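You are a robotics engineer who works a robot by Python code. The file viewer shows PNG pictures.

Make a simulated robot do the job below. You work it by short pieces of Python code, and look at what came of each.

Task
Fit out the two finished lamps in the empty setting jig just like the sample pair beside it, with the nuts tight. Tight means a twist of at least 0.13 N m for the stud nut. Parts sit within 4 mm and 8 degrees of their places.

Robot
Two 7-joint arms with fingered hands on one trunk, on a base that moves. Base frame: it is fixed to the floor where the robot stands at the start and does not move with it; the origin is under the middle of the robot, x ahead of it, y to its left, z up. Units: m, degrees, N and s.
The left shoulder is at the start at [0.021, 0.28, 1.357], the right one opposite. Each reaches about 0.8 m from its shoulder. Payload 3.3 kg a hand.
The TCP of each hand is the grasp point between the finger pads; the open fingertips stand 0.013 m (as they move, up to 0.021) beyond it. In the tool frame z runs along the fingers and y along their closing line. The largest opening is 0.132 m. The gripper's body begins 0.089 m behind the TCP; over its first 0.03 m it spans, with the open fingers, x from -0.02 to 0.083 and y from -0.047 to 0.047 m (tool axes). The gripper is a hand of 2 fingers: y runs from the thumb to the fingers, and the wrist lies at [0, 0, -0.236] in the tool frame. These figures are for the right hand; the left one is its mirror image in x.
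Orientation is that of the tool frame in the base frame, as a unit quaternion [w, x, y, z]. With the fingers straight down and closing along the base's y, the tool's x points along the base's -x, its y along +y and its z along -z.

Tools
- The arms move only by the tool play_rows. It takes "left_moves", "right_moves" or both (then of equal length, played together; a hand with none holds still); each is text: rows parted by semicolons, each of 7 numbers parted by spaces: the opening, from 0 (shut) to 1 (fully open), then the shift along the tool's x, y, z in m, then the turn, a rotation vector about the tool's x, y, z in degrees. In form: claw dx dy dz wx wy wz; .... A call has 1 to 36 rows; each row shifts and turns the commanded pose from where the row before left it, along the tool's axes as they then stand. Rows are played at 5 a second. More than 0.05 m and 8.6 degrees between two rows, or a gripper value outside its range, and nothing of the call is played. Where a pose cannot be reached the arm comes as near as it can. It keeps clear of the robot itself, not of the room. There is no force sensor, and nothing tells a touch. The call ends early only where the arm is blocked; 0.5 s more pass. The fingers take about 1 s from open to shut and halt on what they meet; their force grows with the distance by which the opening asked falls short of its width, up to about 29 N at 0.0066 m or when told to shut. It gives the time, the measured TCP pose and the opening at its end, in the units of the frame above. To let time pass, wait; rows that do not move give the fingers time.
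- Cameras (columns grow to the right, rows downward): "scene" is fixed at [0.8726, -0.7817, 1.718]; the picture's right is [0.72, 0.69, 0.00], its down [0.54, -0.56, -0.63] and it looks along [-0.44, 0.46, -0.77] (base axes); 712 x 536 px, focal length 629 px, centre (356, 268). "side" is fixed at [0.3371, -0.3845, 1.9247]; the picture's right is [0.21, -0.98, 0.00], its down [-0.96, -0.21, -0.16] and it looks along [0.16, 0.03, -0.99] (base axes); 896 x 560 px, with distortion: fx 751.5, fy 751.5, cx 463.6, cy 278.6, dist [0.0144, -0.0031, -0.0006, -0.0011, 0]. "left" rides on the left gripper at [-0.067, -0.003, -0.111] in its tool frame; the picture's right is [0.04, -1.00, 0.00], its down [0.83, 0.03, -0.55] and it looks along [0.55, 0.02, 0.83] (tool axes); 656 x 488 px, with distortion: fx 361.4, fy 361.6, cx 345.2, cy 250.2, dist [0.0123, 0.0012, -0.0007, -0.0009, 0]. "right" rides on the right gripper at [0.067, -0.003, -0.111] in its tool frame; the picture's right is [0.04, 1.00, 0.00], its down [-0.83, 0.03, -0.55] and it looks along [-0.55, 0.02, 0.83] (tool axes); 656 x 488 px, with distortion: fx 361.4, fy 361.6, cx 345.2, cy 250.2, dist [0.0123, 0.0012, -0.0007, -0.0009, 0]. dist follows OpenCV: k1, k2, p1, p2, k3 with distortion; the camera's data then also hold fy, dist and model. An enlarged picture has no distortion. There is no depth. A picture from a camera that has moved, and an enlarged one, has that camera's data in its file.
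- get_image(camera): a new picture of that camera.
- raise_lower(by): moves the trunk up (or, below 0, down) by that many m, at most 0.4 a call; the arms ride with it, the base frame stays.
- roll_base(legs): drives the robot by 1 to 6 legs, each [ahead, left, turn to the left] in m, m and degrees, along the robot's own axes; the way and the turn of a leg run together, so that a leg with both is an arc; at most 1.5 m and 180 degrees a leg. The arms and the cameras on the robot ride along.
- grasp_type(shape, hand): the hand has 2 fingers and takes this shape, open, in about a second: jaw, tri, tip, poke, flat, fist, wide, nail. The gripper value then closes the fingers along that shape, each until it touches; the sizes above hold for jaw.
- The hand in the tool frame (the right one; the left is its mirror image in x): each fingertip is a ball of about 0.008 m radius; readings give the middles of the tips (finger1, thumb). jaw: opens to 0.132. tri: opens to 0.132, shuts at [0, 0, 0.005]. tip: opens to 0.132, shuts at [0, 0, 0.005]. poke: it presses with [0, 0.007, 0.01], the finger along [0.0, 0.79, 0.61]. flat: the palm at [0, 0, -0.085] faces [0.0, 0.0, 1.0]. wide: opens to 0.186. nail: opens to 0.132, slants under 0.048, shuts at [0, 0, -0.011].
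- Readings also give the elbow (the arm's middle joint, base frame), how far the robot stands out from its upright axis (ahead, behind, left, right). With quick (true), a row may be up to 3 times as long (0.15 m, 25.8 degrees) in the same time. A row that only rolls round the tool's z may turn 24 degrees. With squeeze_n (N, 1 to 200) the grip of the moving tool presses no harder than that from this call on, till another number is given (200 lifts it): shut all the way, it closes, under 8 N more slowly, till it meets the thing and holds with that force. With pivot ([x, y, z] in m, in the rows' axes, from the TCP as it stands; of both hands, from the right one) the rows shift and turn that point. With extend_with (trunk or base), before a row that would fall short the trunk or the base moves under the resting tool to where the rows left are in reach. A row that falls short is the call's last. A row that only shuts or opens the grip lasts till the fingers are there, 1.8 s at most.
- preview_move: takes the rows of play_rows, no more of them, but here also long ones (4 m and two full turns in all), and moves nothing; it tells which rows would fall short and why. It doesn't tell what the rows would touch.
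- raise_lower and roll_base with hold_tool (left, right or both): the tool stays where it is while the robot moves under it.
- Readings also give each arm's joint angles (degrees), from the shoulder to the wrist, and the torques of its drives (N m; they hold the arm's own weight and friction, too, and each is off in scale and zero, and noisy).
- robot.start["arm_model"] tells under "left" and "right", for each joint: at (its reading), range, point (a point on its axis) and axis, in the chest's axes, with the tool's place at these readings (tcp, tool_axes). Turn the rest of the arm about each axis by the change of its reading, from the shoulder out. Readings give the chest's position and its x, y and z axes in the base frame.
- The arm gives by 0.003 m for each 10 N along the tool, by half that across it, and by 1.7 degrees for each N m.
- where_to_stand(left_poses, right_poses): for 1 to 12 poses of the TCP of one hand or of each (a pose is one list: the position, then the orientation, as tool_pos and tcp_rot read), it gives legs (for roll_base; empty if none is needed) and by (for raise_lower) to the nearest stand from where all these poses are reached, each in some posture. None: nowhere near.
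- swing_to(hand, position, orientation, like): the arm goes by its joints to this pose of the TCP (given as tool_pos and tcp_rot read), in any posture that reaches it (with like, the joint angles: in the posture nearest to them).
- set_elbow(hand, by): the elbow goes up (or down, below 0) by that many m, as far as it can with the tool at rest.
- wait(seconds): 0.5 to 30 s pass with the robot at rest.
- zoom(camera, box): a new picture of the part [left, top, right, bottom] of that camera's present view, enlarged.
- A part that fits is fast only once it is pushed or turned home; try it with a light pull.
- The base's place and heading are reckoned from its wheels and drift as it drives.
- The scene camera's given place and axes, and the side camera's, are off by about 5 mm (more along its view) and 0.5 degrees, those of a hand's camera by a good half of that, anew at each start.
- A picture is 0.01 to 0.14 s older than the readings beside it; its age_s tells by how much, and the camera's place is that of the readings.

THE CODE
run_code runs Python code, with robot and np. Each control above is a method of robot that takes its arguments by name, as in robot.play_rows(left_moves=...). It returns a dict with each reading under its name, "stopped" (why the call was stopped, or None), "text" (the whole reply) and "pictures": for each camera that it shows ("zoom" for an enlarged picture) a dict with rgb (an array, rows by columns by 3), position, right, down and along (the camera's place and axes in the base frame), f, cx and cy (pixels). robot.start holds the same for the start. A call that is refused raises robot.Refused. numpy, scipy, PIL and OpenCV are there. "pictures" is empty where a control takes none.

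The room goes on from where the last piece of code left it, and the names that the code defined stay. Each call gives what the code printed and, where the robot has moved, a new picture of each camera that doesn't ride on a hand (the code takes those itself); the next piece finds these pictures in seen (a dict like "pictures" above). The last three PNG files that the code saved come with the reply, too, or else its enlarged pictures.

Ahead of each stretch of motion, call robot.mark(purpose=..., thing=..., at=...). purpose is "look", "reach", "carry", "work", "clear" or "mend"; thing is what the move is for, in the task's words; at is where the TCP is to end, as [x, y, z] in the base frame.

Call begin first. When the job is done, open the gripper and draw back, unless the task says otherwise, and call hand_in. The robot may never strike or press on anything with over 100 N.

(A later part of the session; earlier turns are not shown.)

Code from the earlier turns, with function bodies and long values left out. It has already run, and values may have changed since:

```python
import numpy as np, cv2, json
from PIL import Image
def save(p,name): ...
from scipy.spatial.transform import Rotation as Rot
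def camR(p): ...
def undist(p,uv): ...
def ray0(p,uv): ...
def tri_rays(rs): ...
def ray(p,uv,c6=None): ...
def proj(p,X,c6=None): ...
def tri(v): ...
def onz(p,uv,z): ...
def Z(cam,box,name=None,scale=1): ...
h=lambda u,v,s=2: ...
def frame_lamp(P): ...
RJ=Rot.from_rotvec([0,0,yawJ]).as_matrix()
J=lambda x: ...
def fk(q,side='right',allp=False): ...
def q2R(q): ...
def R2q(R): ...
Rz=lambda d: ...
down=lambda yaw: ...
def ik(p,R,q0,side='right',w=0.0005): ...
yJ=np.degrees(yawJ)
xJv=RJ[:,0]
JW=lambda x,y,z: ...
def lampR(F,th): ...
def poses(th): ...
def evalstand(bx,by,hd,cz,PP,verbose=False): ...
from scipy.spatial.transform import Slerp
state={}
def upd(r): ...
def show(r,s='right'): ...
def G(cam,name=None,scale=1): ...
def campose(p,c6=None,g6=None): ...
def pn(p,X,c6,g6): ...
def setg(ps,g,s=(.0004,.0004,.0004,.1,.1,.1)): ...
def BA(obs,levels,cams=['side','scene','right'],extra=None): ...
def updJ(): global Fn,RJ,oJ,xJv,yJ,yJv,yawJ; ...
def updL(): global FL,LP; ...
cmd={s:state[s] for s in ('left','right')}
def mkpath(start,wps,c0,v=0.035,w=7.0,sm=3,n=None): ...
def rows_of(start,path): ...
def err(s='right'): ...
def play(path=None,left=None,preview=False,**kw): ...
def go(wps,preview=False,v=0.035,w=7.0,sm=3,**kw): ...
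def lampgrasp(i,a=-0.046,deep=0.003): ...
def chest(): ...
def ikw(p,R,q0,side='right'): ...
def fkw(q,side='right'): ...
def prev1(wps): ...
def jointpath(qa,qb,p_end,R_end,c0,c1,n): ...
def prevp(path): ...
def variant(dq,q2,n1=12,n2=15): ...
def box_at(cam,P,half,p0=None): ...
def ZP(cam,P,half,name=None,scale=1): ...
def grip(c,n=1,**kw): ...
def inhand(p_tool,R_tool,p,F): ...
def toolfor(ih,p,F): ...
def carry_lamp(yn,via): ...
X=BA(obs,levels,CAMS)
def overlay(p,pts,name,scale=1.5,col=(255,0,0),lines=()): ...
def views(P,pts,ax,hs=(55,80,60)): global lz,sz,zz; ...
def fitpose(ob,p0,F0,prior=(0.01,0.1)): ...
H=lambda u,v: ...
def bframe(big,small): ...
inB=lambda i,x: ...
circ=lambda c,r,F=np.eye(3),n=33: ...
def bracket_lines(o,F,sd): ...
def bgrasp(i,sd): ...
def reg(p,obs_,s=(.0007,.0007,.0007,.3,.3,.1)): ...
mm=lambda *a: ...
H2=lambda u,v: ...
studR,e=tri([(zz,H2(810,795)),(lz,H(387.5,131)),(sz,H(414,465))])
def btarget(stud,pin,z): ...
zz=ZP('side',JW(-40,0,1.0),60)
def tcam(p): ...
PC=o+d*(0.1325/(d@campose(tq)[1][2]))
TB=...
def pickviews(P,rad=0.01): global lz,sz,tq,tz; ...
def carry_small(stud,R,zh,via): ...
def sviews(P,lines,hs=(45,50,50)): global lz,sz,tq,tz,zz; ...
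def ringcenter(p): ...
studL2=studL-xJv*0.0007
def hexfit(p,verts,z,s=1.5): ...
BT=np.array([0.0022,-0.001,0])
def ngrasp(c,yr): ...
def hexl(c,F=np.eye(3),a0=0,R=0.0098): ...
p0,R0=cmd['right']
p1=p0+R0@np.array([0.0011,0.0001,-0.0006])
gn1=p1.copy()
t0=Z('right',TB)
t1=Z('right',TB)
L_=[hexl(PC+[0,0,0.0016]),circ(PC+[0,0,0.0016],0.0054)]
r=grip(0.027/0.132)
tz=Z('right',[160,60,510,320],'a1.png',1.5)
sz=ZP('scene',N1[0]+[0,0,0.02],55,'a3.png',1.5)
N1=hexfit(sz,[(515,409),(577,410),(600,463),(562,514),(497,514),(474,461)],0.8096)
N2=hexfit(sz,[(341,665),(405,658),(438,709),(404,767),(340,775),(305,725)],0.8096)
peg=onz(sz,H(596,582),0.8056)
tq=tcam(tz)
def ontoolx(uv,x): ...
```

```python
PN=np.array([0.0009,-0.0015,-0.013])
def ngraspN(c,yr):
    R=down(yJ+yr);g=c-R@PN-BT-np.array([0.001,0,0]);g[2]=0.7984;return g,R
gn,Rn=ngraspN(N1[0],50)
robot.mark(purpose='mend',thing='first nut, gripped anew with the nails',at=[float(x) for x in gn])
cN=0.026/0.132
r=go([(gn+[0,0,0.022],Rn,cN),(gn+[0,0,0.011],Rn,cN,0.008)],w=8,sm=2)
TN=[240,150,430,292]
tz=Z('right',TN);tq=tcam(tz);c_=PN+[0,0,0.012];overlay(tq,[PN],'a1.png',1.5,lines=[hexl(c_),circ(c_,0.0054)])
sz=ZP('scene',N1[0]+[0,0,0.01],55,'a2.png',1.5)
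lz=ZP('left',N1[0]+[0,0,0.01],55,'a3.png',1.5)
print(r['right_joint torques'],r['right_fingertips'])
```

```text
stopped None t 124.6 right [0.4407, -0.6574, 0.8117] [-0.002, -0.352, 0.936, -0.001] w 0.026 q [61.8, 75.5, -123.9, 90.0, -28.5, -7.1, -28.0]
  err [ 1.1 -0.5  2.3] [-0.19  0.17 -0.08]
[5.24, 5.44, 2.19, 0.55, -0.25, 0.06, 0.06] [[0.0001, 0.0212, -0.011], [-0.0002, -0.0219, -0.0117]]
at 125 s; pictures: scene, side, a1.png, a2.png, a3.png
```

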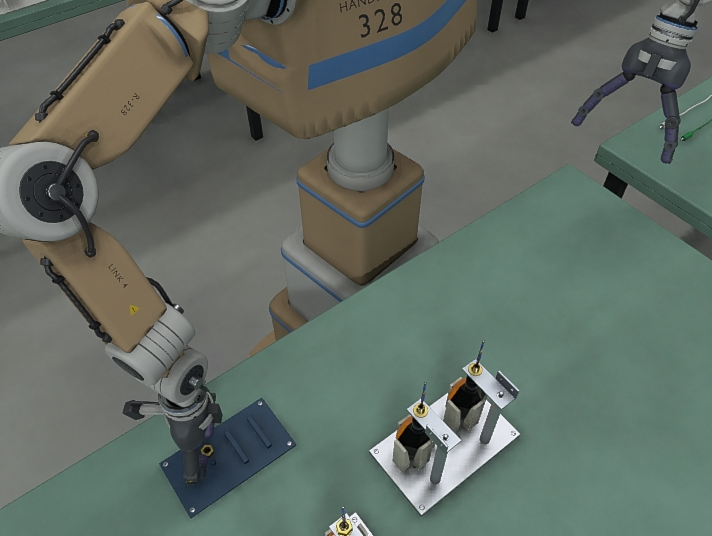

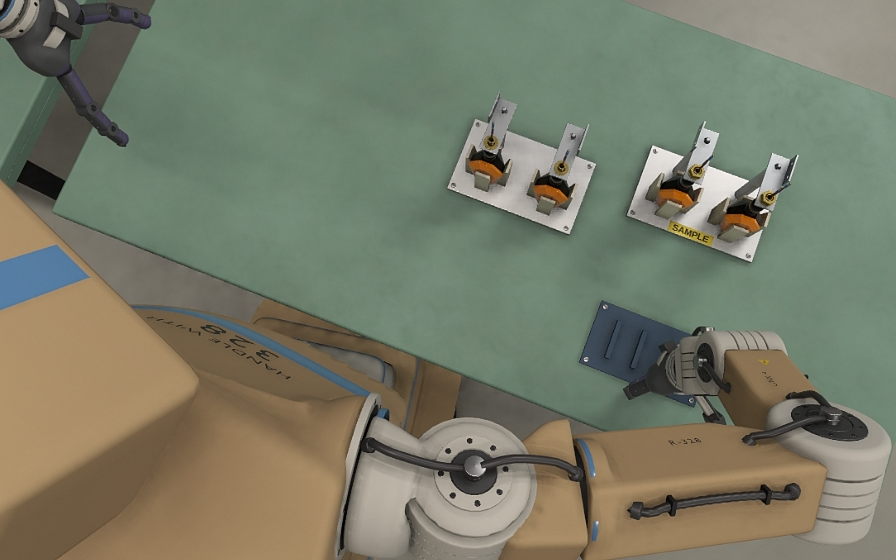

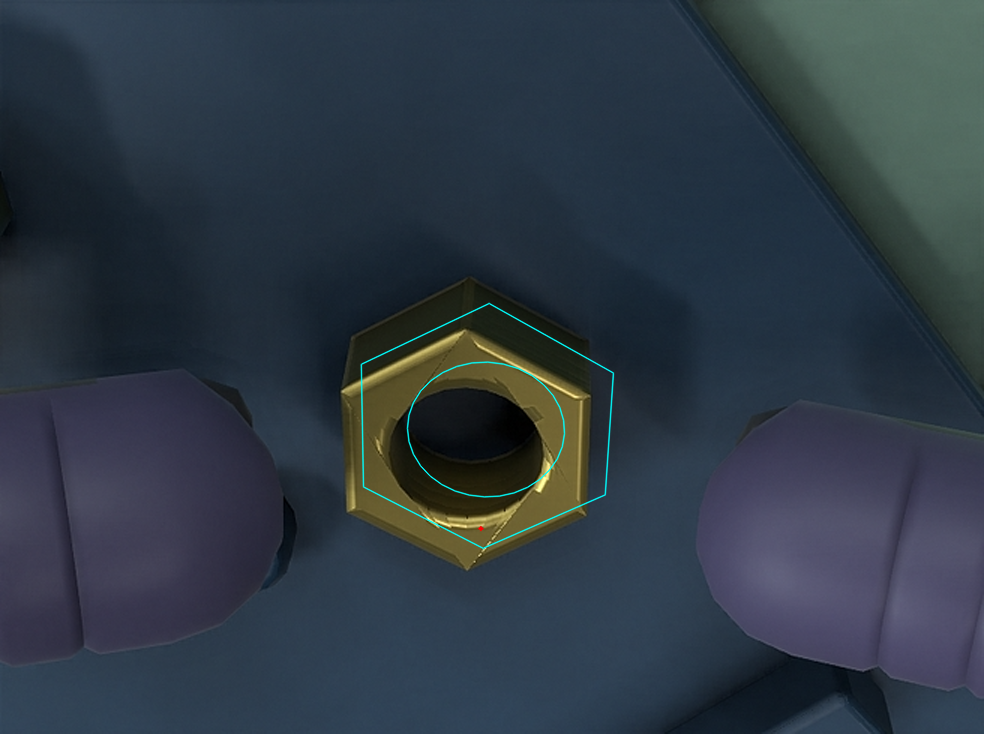

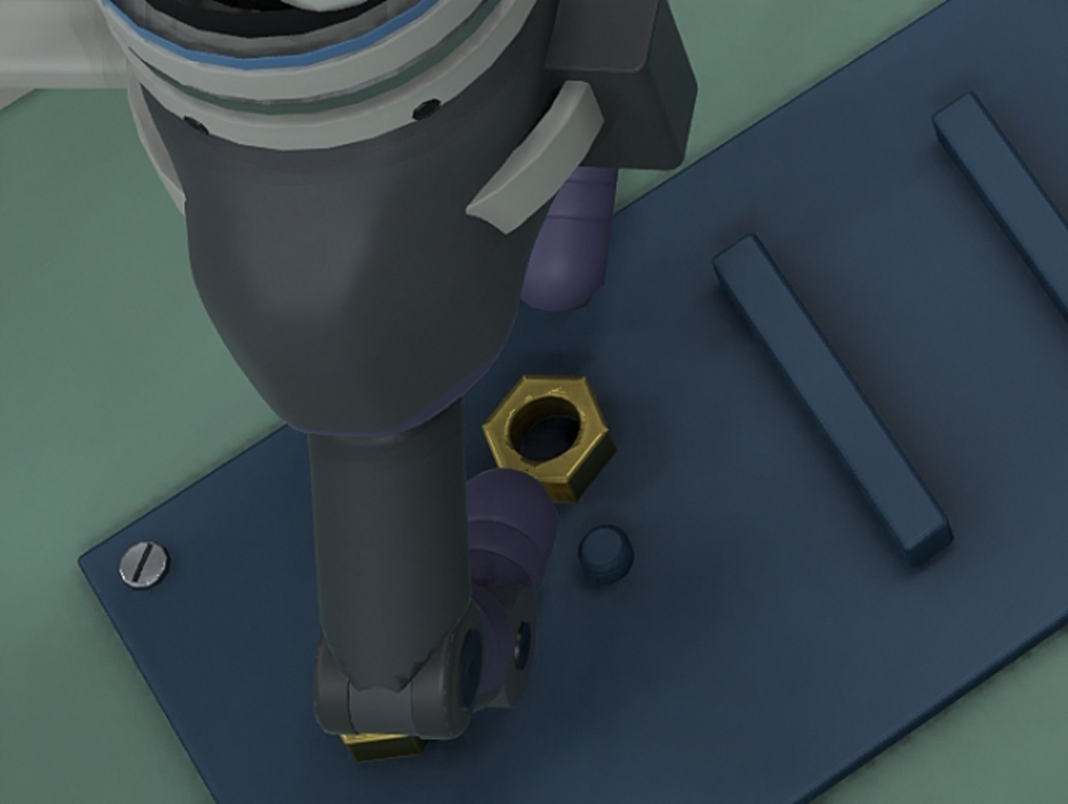

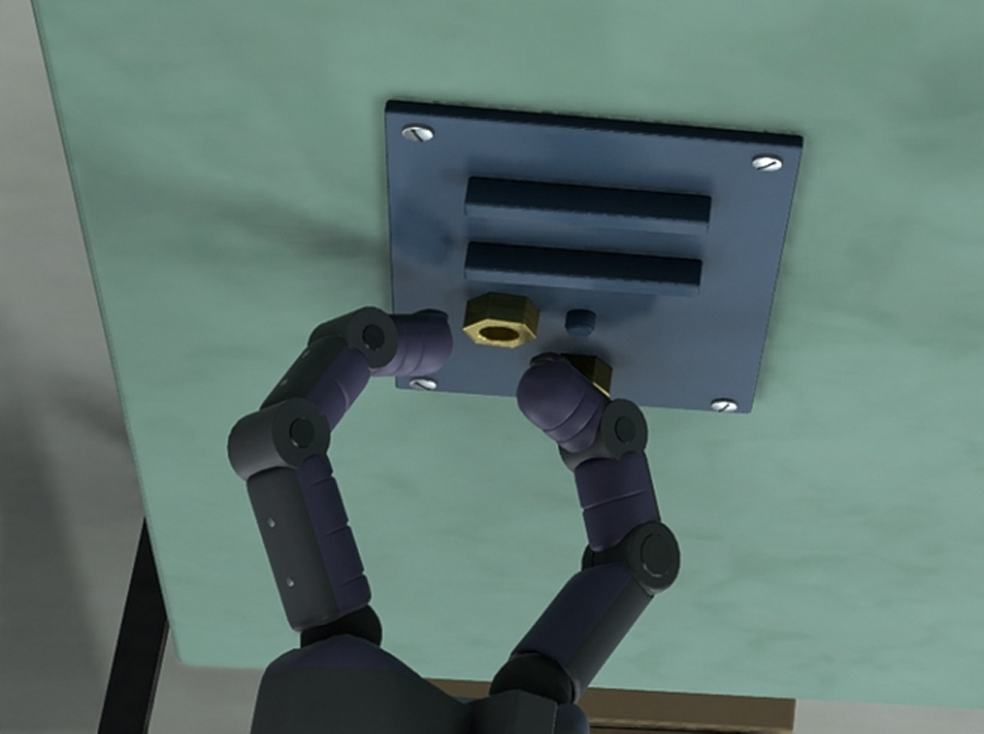

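```python
reg(lz,[(X['tNL'],H(418,133)),(X['tFL'],H(767,163)),(X['tFR'],H(724,406))])
a,e1=tri([(sz,H(562,264)),(lz,H(421,343))]);b,e2=tri([(sz,H(511,514)),(lz,H(549,394))])
print(a,b,np.round(np.array(e1+e2)*1000,1),np.linalg.norm(a-b),'nut rel. to pinch, tool axes',Rn.T@(N1[0]-(a+b)/2)*1000)
dz=(Rn.T@(N1[0]-(a+b)/2))[2]
o,d=ray(tq,H(466,457));print('hand cam',(o+d*((PN[2]+dz-o[2])/d[2])-PN)*1000)
o,d=ray(tq,H(490,528));print('tips mid',(o+d*((PN[2]-o[2])/d[2])-PN)*1000)
```

```text
reg left [-0.0776  0.1854  0.135 ] [0.0322 0.0756 0.0079] res [-0.6 -0.1  0.4  0.2  0.2 -0.1]
[ 0.4275 -0.6428  0.8196] [ 0.456  -0.6732  0.8215] [0.6 0.6 0.2 0.2] 0.0417372147181923 nut rel. to pinch, tool axes [ 0.0237 -2.1315 10.9367]
hand cam [-1.5292 -1.2806 10.9367]
tips mid [0.0379 0.6089 0.    ]
at 125 s; pictures: none, as the robot has not moved
```

```python
p0,R0=cmd['right'];d=R0@np.array([-0.0008,-0.002,0])
r=go([(p0+d-[0,0,0.004],R0,cN,0.004),(p0+d-[0,0,0.0138],R0,cN,0.004)],sm=2)
print(r['right_joint torques'],r['right_fingertips'])
t0=Z('right',TN);l0=ZP('left',N1[0]+[0,0,0.01],55)
r=grip(0.0,squeeze_n=5);print(r['right_joint torques'],r['right_fingertips'])
t1=Z('right',TN);l1=ZP('left',N1[0]+[0,0,0.01],55)
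c_=PN+[0,0,0.001];L_=[hexl(c_),circ(c_,0.0054)]
Image.fromarray(np.hstack([overlay(tcam(t),[PN],None,1,lines=L_) for t in (t0,t1)])).save('a1.png')
Image.fromarray(np.hstack([cv2.resize(l['rgb'][130:350,190:470],None,fx=3,fy=3,interpolation=cv2.INTER_CUBIC) for l in (l0,l1)])).save('a2.png')
```

```text
stopped None t 126.3 right [0.4425, -0.6594, 0.801] [-0.001, -0.352, 0.936, -0.003] w 0.0278 q [59.6, 73.3, -123.9, 86.8, -26.3, -6.0, -27.6]
  err [ 0.9 -1.6  5.4] [-0.36 -0.01 -0.08]
[3.86, 3.66, 1.39, 1.42, 0.06, 0.26, 0.05] [[-0.0002, 0.0206, -0.0116], [0.0, -0.0221, -0.0112]]
stopped None t 127.0 right [0.4434, -0.6578, 0.7997] [-0.001, -0.353, 0.936, -0.003] w 0.0181 q [59.6, 73.2, -123.9, 86.8, -26.4, -5.9, -27.6]
  err [1.8 0.  4.1] [-0.36 -0.01  0.03]
[3.72, 4.18, 0.76, 0.96, -0.16, 0.07, 0.05] [[-0.0002, 0.015, -0.0123], [0.0001, -0.0156, -0.0118]]
at 127 s; pictures: scene, side, a1.png, a2.png
```

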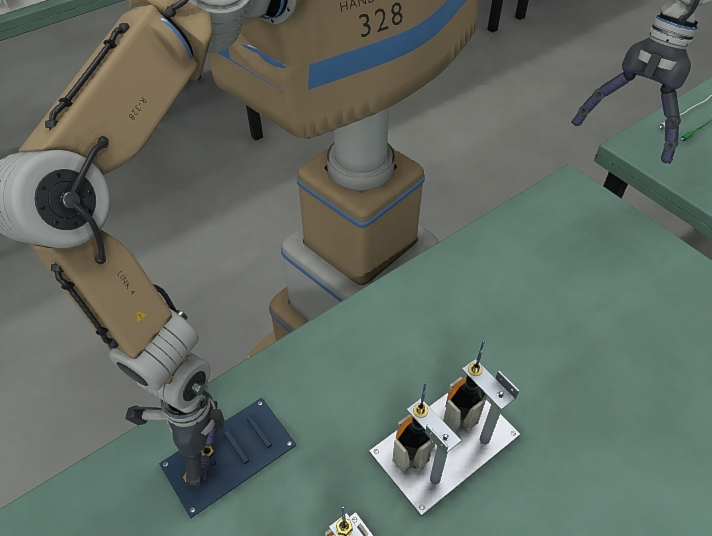

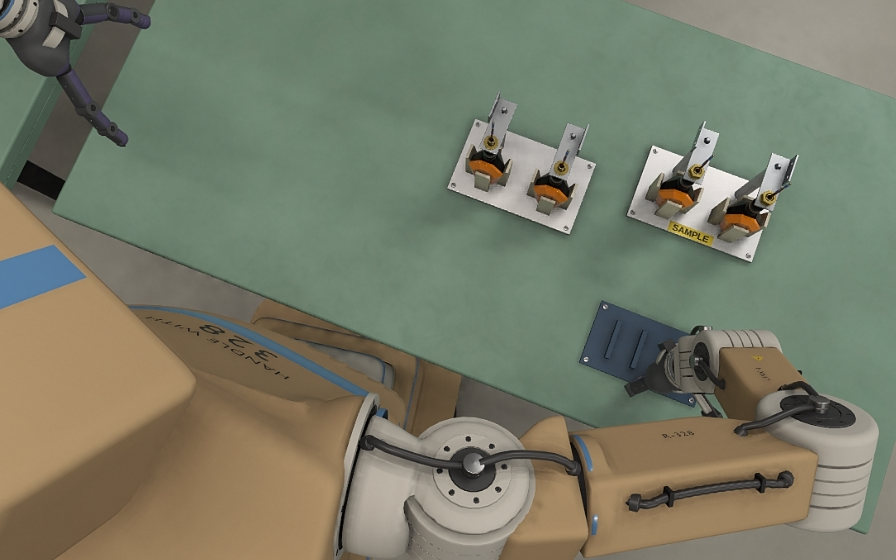

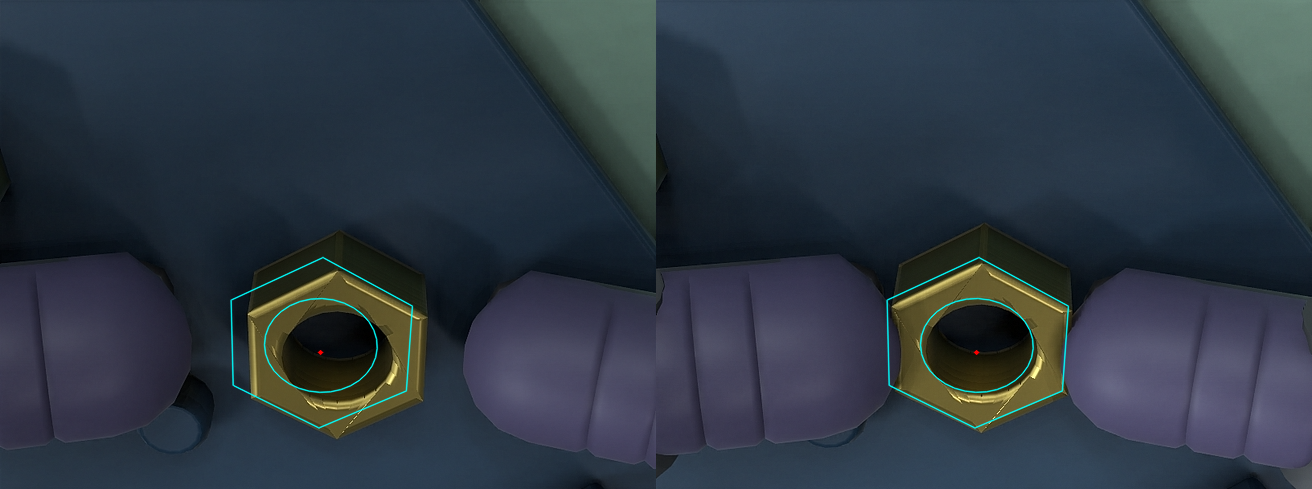

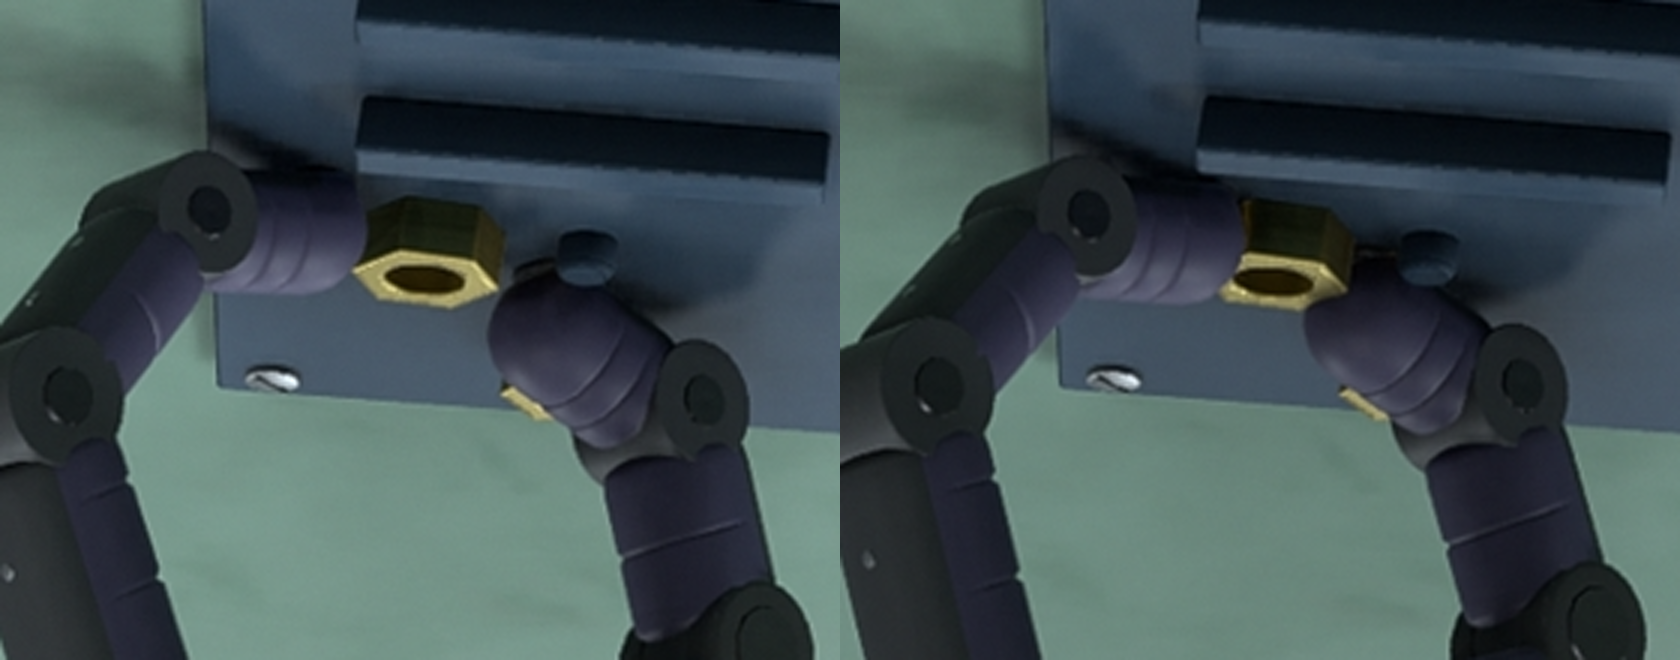

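```python
gnN1=cmd['right'][0].copy()
robot.mark(purpose='carry',thing='nut onto the right lamp',at=[float(x) for x in studR])
p0,R0=cmd['right']
r=go([(p0+[0,0,0.022],R0,0,0.007)],sm=2);print(r['right_fingertips'])
t2=Z('right',TN);l2=ZP('left',N1[0]+[0,0,0.01],55)
Image.fromarray(np.hstack([overlay(tcam(t),[PN],None,1,lines=L_) for t in (t1,t2)])).save('a1.png')
Image.fromarray(np.hstack([cv2.resize(l['rgb'][130:350,190:470],None,fx=3,fy=3,interpolation=cv2.INTER_CUBIC) for l in (l1,l2)])).save('a2.png')
```

```text
stopped None t 128.4 right [0.4439, -0.6582, 0.8192] [-0.002, -0.353, 0.936, 0.0] w 0.0138 q [62.8, 76.8, -122.7, 91.2, -30.6, -7.3, -28.4]
  err [ 2.3 -0.4  1.6] [-0.08  0.21  0.03]
[[-0.0003, 0.014, -0.0108], [0.0001, -0.0156, -0.0118]]
at 128 s; pictures: scene, side, a1.png, a2.png
```

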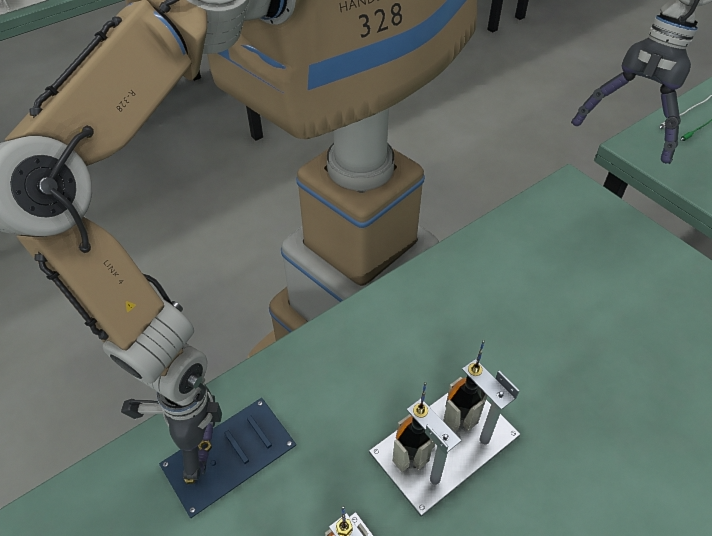

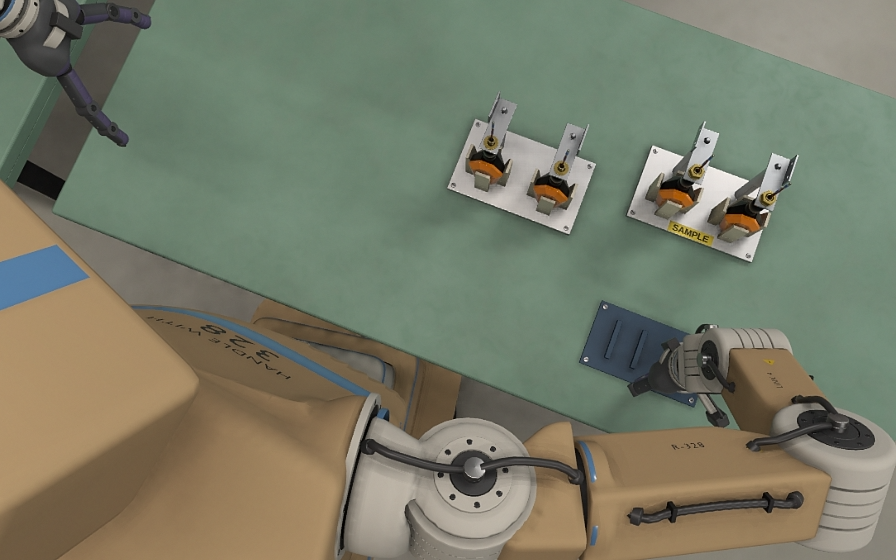

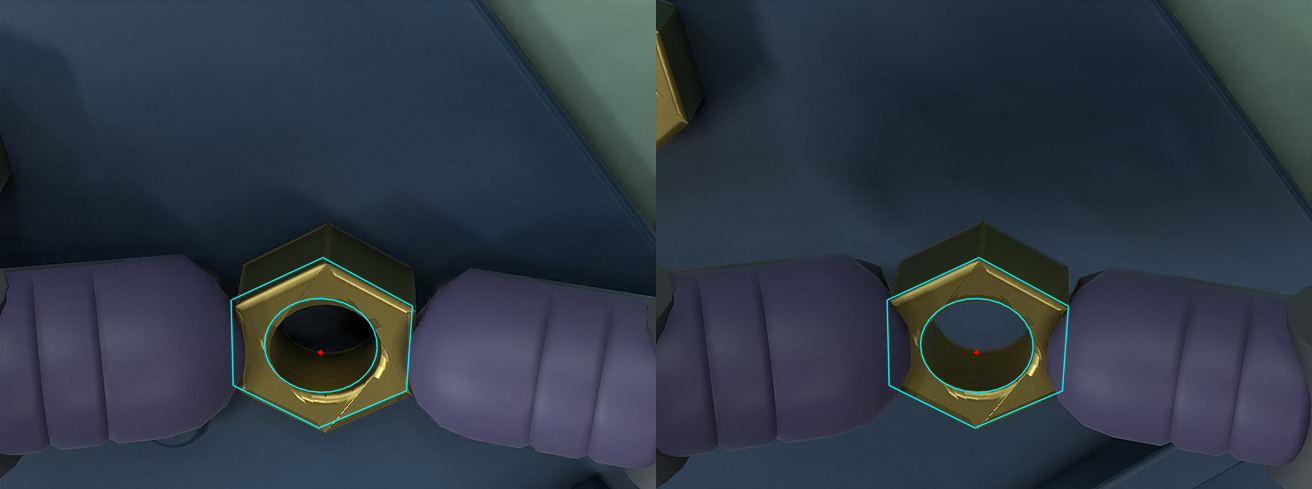

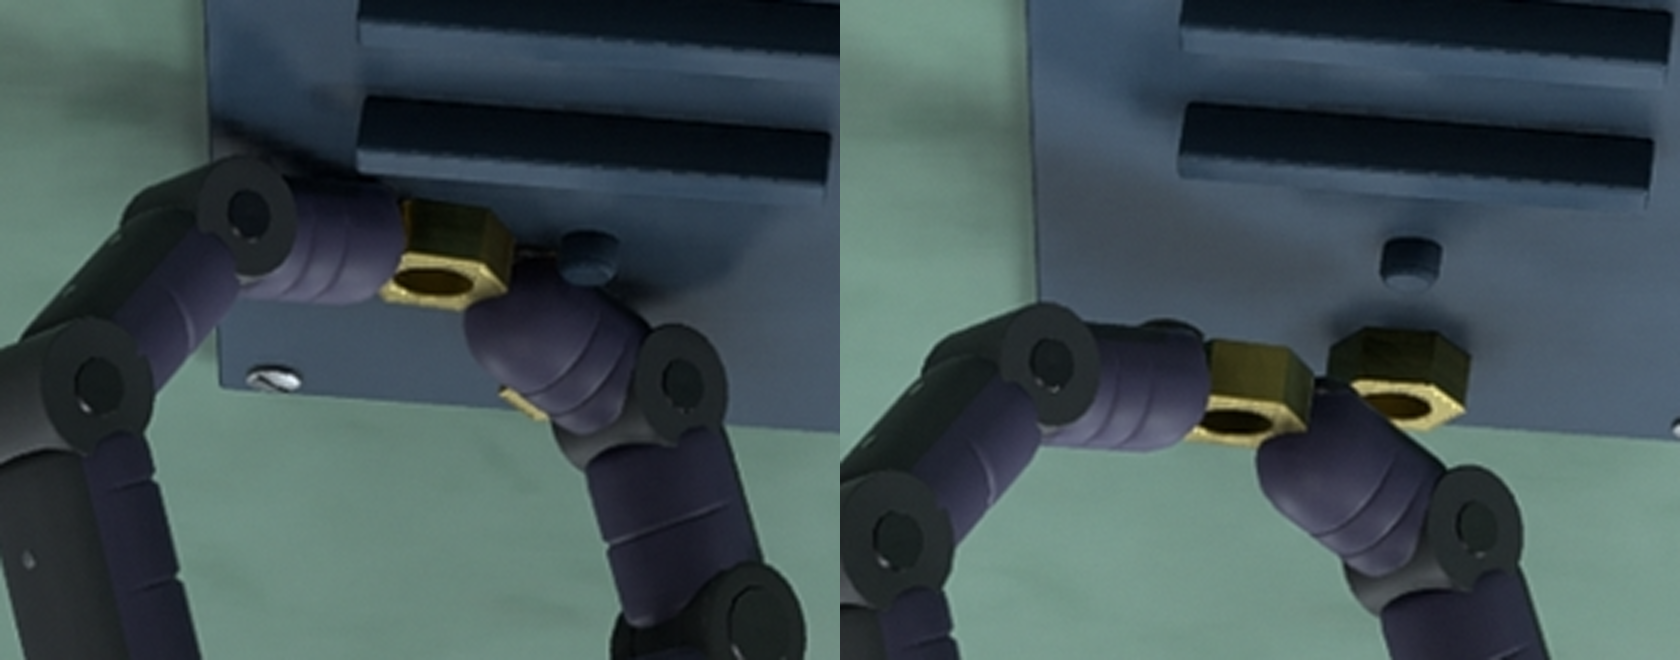

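```python
def goldtop(p,P,r=0.0042):
    """centre of the stud's top ring near P: chamfer-ring match"""
    g=cv2.cvtColor(p['rgb'],cv2.COLOR_RGB2GRAY).astype(np.float32)
    ring=proj(p,np.array(circ(P,r)));inner=proj(p,np.array(circ(P,0.0028)));best=[]
    for du in np.arange(-14,14.1,0.5):
        for dv in np.arange(-14,14.1,0.5):
            f=lambda q:cv2.remap(g,(q[:,0]+du).astype(np.float32)[None],(q[:,1]+dv).astype(np.float32)[None],cv2.INTER_LINEAR)[0]
            best.append((np.sqrt(f(ring)).mean()-np.sqrt(f(inner)).mean(),du,dv))
    b=max(best);return proj(p,P)+b[1:]
za=ZP('side',studR,55);sa=ZP('scene',studR,55)
studR2,e=tri([(za,goldtop(za,studR)),(sa,goldtop(sa,studR))]);print('stud',J(studR2),e,J(studR))
Image.fromarray(np.hstack([overlay(p,[studR2],None,1,lines=[circ(studR2,0.005)])[170:370,u-100:u+100] for p,u in((za,448),(sa,356))])).save('a1.png')
```

```text
stud [ -48.5 -100.5  959. ] [np.float64(0.00031938859001144734), np.float64(0.00031938859001138213)] [ -47.2 -101.2  956.7]
at 128 s; pictures: a1.png
```

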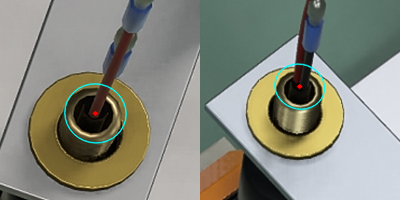

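```python
ua=proj(za,studR2)+[1.5,4];ub=proj(sa,studR2)+[-0.5,3]
print(J(onz(za,ua,0.9567)),J(onz(sa,ub,0.9567)))
studR2=(onz(za,ua,0.9567)+onz(sa,ub,0.9567))/2
NC=PN+[0.0001,0.0001,0.001]   # nut's top centre in the tool frame
def carry_nut(stud,R,zh,via,bias):
    ph=np.array([stud[0],stud[1],zh])-R@NC-bias
    p0,R0=cmd['right'];sl=Slerp([0,1],Rot.from_matrix([R0,R]))
    wps=[(np.array(p),sl(t).as_matrix(),0) for p,t in via]+[(ph-xJv*0.06+[0,0,0.008],R,0),(ph,R,0,0.02)]
    return mkpath(cmd['right'],wps,0,v=0.035,w=7,sm=3),ph
def nviews(P,lines,hs=(55,55,55),ref=None):
    global sz,lz,zz,tz,tq
    ref=NC if ref is None else ref
    sz=ZP('scene',P,hs[0]);a=overlay(sz,[],None,1.5,lines=lines)
    lz=ZP('left',P,hs[1]);b=overlay(lz,[X['pinL'],X['pinR']],None,1.5,lines=lines)
    zz=ZP('side',P,hs[2]);c=overlay(zz,[],None,1,lines=lines)
    tz=Z('right',TN);tq=tcam(tz);d=overlay(tq,[ref],None,1.0,lines=[hexl(ref)])
    Image.fromarray(a[150:650,200:870]).save('a1.png');Image.fromarray(b).save('a2.png')
    Image.fromarray(np.hstack([c,np.vstack([d,np.zeros((563-489,656,3),np.uint8)])])).save('a3.png')
R32=down(yJ+32)
pth,ph=carry_nut(studR2,R32,1.040,[((0.50,-0.57,0.93),0.5)],np.array([0.0028,-0.0005,-0.001]))
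for p,R,c in pth[::2]: print(J(p))
t=prevp(pth+[(ph-[0,0,0.076],R32,0),(ph-[0,0,0.076],down(yJ-28),0),(ph-[0,0,0.076],down(yJ-88),0)]);print(len(pth),t)
if t.startswith('every'):
    r=play(pth)
    C=np.array([*studR2[:2],1.040]);nviews(C-[0,0,0.03],[circ(C,0.0054),hexl(C,RJ,32),[C,studR2]],(55,62,55))
```

```text
[ -48.3 -101.   956.7] [ -48.8 -100.1  956.7]
[-238.6 -337.5  823. ]
[-223.5 -305.   861.2]
[-203.5 -262.4  910.6]
[-178.4 -215.4  952.5]
[-149.5 -165.2  988.8]
[-120.3 -117.2 1023.4]
[ -85.2  -98.7 1033.5]
[ -55.5  -98.7 1029.6]
16 every row is in reach
stopped None t 132.5 right [0.6658, -0.4454, 1.0305] [-0.003, -0.202, 0.979, -0.001] w 0.0138 q [104.9, 38.4, -119.2, 91.9, -69.8, 10.8, 29.8]
  err [0.1 0.6 1.5] [-0.18  0.31  0.02]
at 133 s; pictures: scene, side, a1.png, a2.png, a3.png
```

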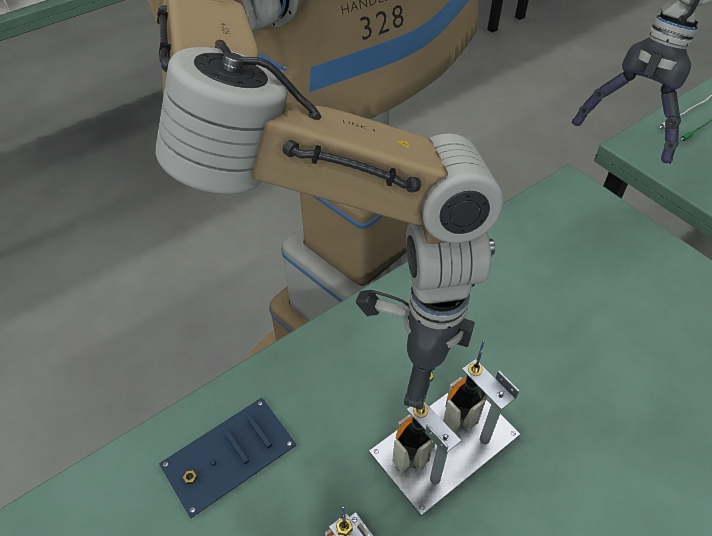

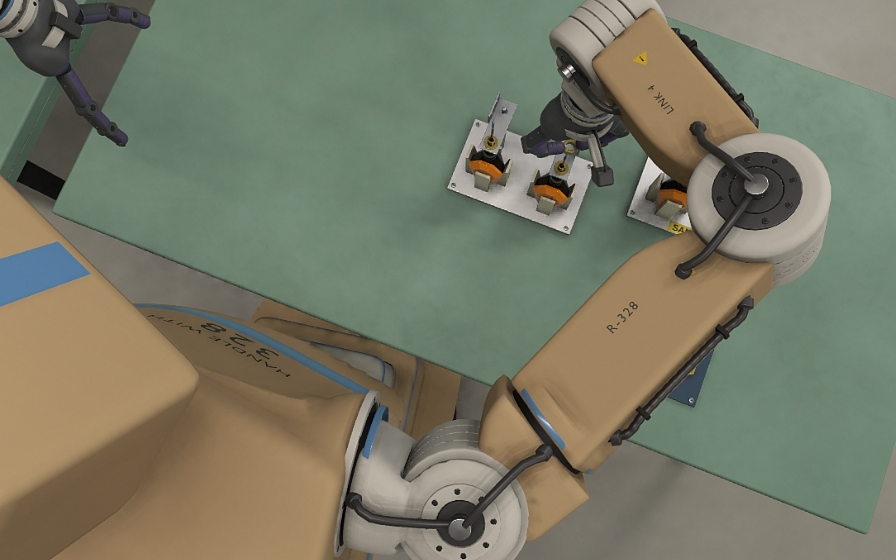

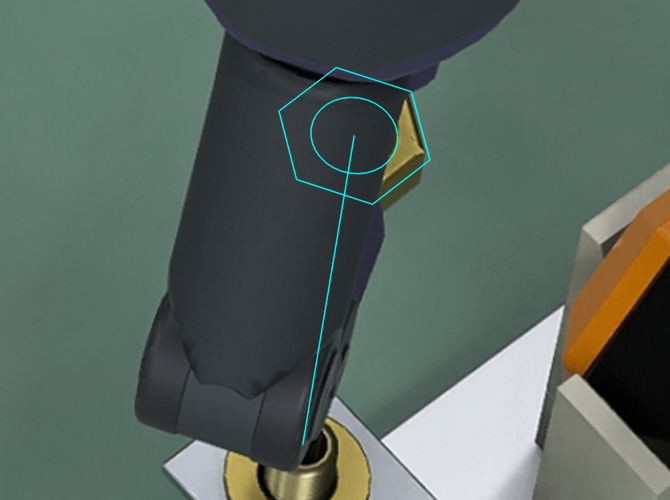

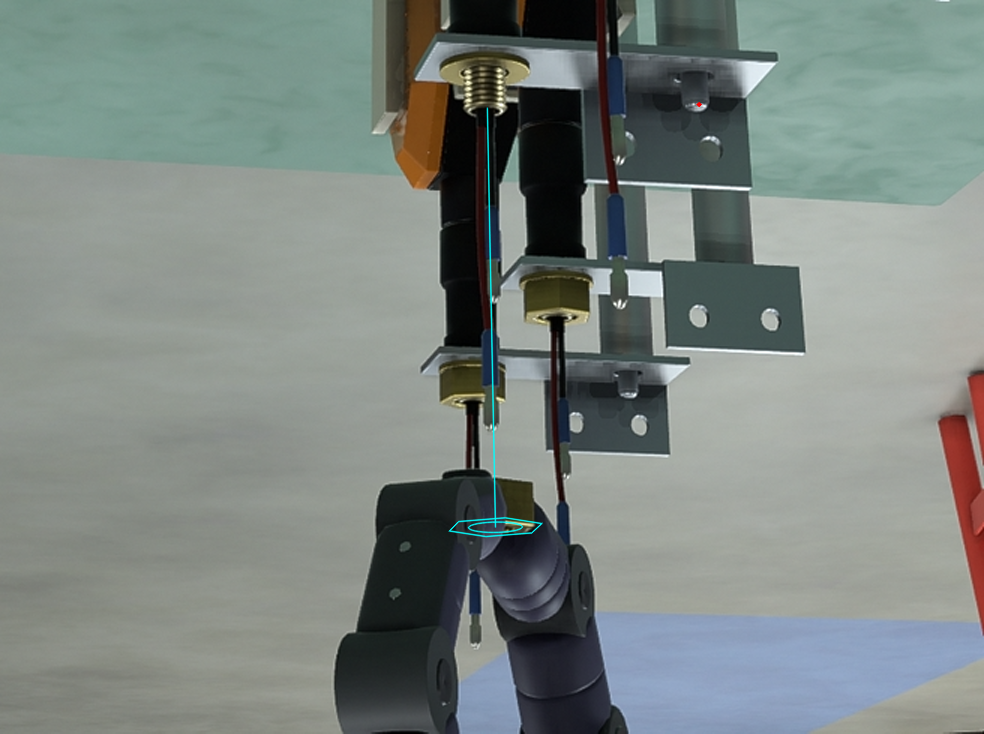

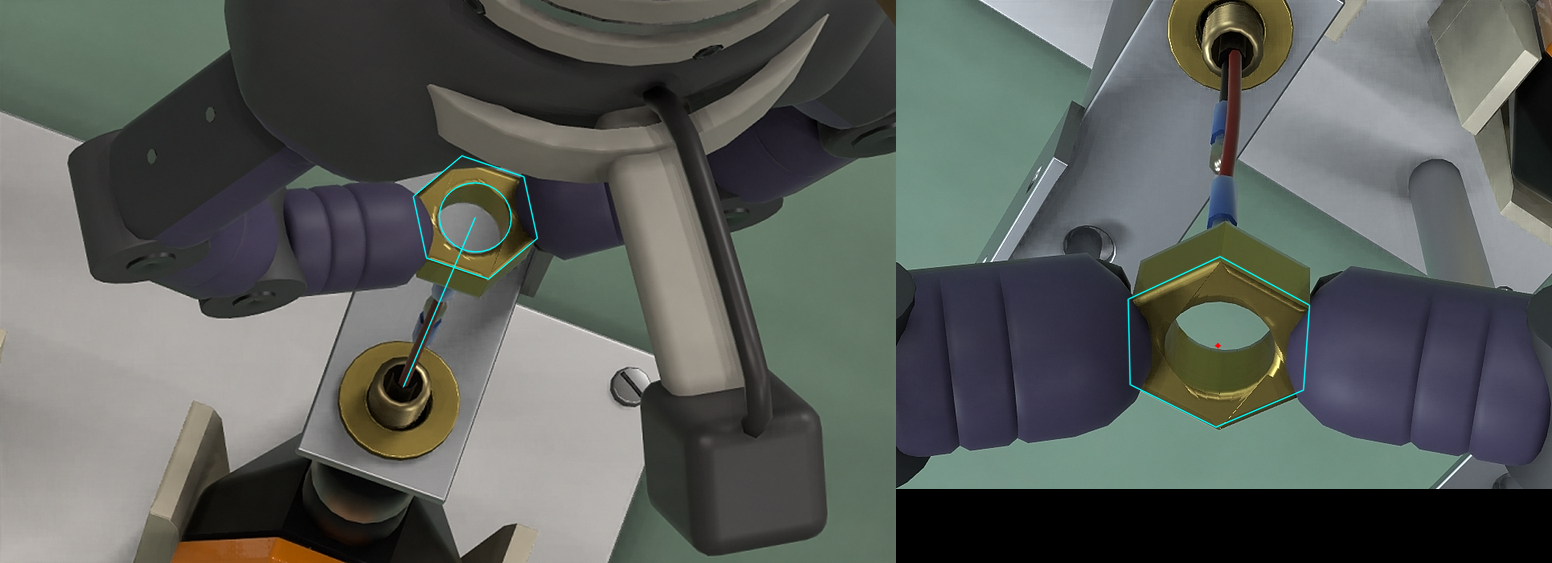

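```python
print(state['r']['text'])
print(NC,studR2,studL2,J(studR2),J(studL2))
p,R=cmd['right']
vl=[np.array([studR2[0],studR2[1],0.9567]),np.array([studR2[0],studR2[1],1.04])]
nviews(np.array([studR2[0],studR2[1],1.0]),[vl,circ(np.array([studR2[0],studR2[1],0.9567]),0.005)])
```

```text
time_s: 132.5
left_tool_pos: [0.6229, 0.0866, 1.0677]
left_tcp_rot: [0.118, 0.734, -0.657, 0.128]
left_width: 0.132
left_shape: jaw
left_fingertips: [[0.0004, 0.0742, 0.0055], [0.0001, -0.0753, 0.0052]]
left_joint angles: [99.9, 45.6, -102.5, 110.9, -63.3, 10.8, -16.8]
left_joint torques: [12.48, -0.59, 5.95, 0.13, 0.45, 0.01, -0.05]
left_elbow: [0.4807, 0.3491, 1.3848]
right_tool_pos: [0.6658, -0.4454, 1.0305]
right_tcp_rot: [-0.003, -0.202, 0.979, -0.001]
right_width: 0.0138
right_shape: nail
right_fingertips: [[-0.0003, 0.014, -0.0108], [0.0001, -0.0156, -0.0118]]
right_joint angles: [104.9, 38.4, -119.2, 91.9, -69.8, 10.8, 29.8]
right_joint torques: [12.93, -1.32, 4.33, -0.37, -0.12, -0.06, 0.06]
right_elbow: [0.5067, -0.5587, 1.4019]
right joints allow a turn about the tool's z of: [140.0, -210.0]
trunk travel left (down, up): [-0.637, 0.124]
robot x, y, heading: [0.2443, -0.1229, 0.6]
stands out: [0.47, 0.303, 0.535, 0.517]
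chest position: [0.2498, -0.1222, 1.3515]
chest axes: [[0.9999, 0.0094, -0.0067], [-0.0094, 1.0, 0.0001], [0.0067, 0.0, 1.0]]
[ 0.001  -0.0014 -0.012 ] [ 0.6681 -0.4481  0.9567] [ 0.6832 -0.3486  0.9566] [ -48.6 -100.5  956.7] [-48.7   0.1 956.6]
at 133 s; pictures: a1.png, a2.png, a3.png
```

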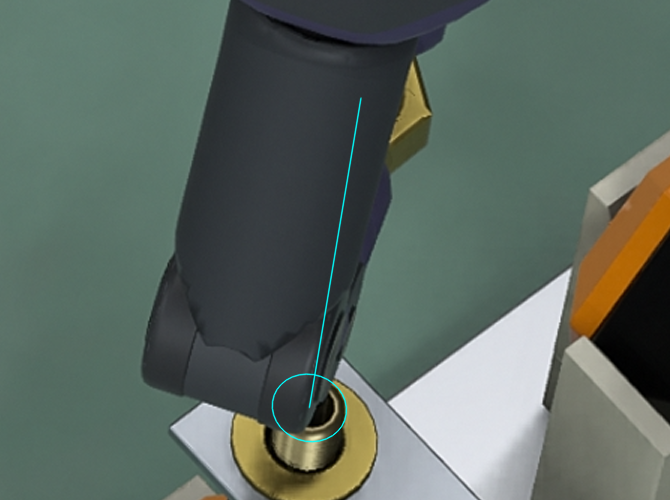

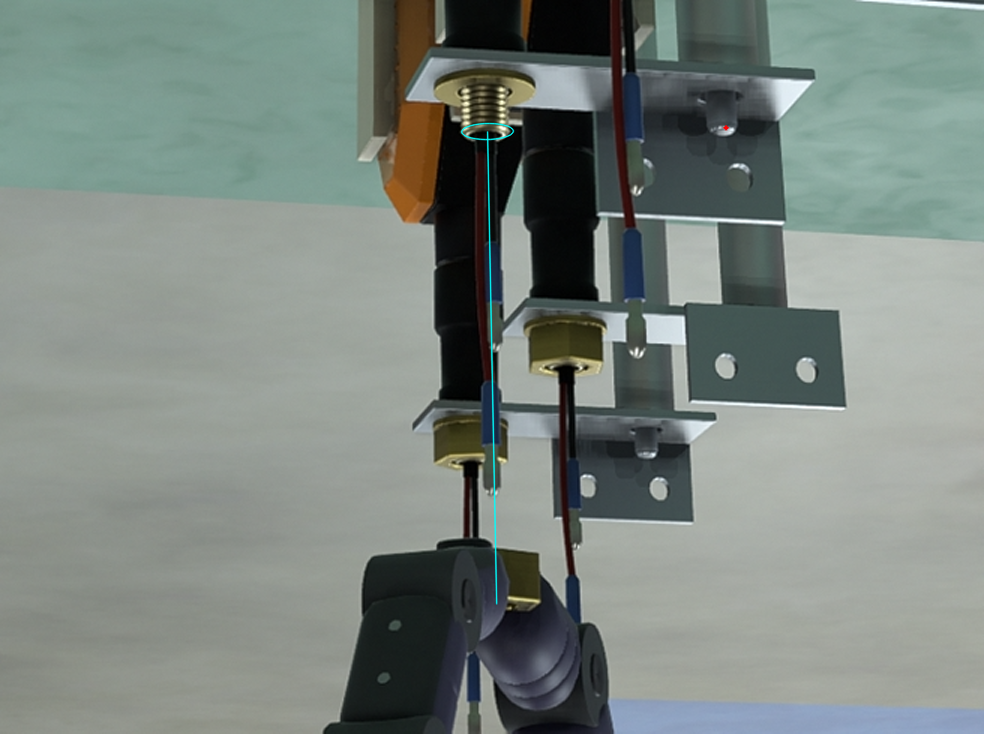

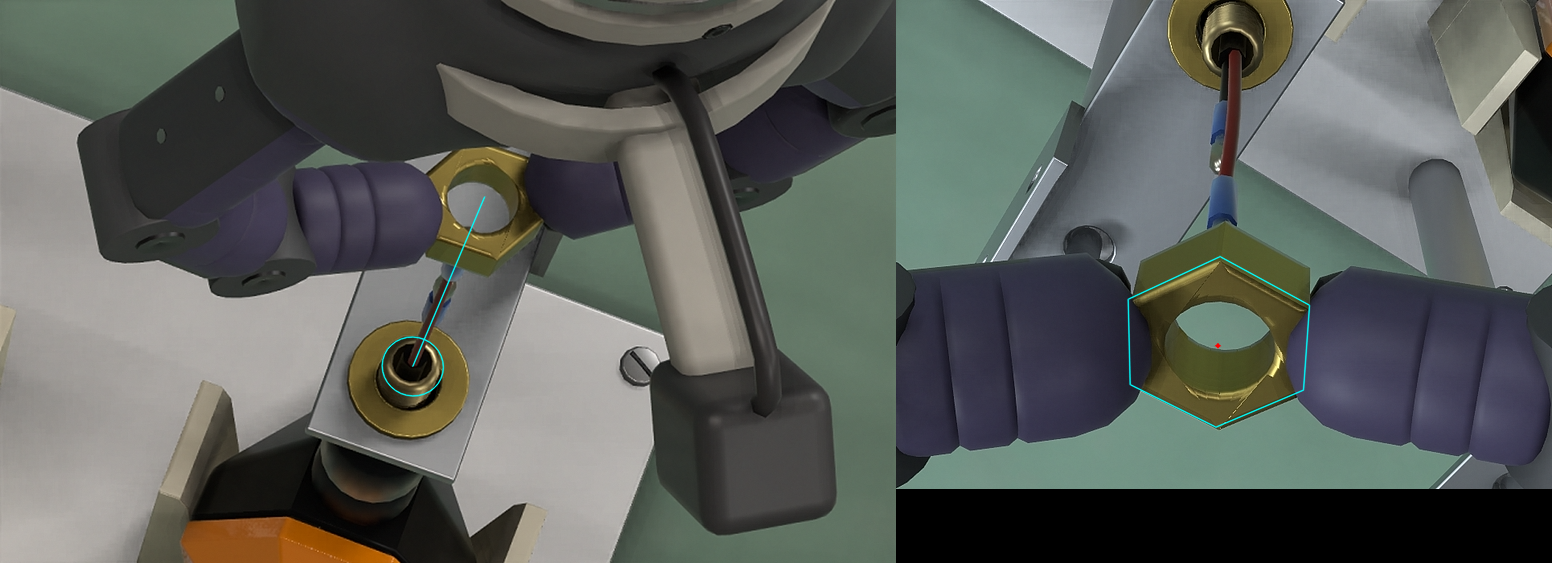

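```python
p,R=cmd['right']
p1=p+xJv*0.0007+[0,0,-0.005]
p2=p1.copy();p2[2]=0.9575
robot.mark(purpose='carry',thing='nut onto the right lamp',at=[float(x) for x in p2])
r=go([(p1,R,0,0.006),(p2+[0,0,0.012],R,0,0.012),(p2,R,0,0.007)],sm=2)
S=np.array([studR2[0],studR2[1],0.9567])
vl=[S,S+[0,0,0.02]]
nviews(S+[0,0,0.005],[vl,circ(S,0.005)],hs=(35,35,35))
```

```text
stopped None t 134.8 right [0.6676, -0.4455, 0.9575] [-0.003, -0.202, 0.979, -0.001] w 0.0138 q [94.4, 36.3, -120.7, 85.7, -62.3, 5.4, 27.0]
  err [1.2 0.6 0. ] [-0.18  0.31  0.02]
at 135 s; pictures: scene, side, a1.png, a2.png, a3.png
```

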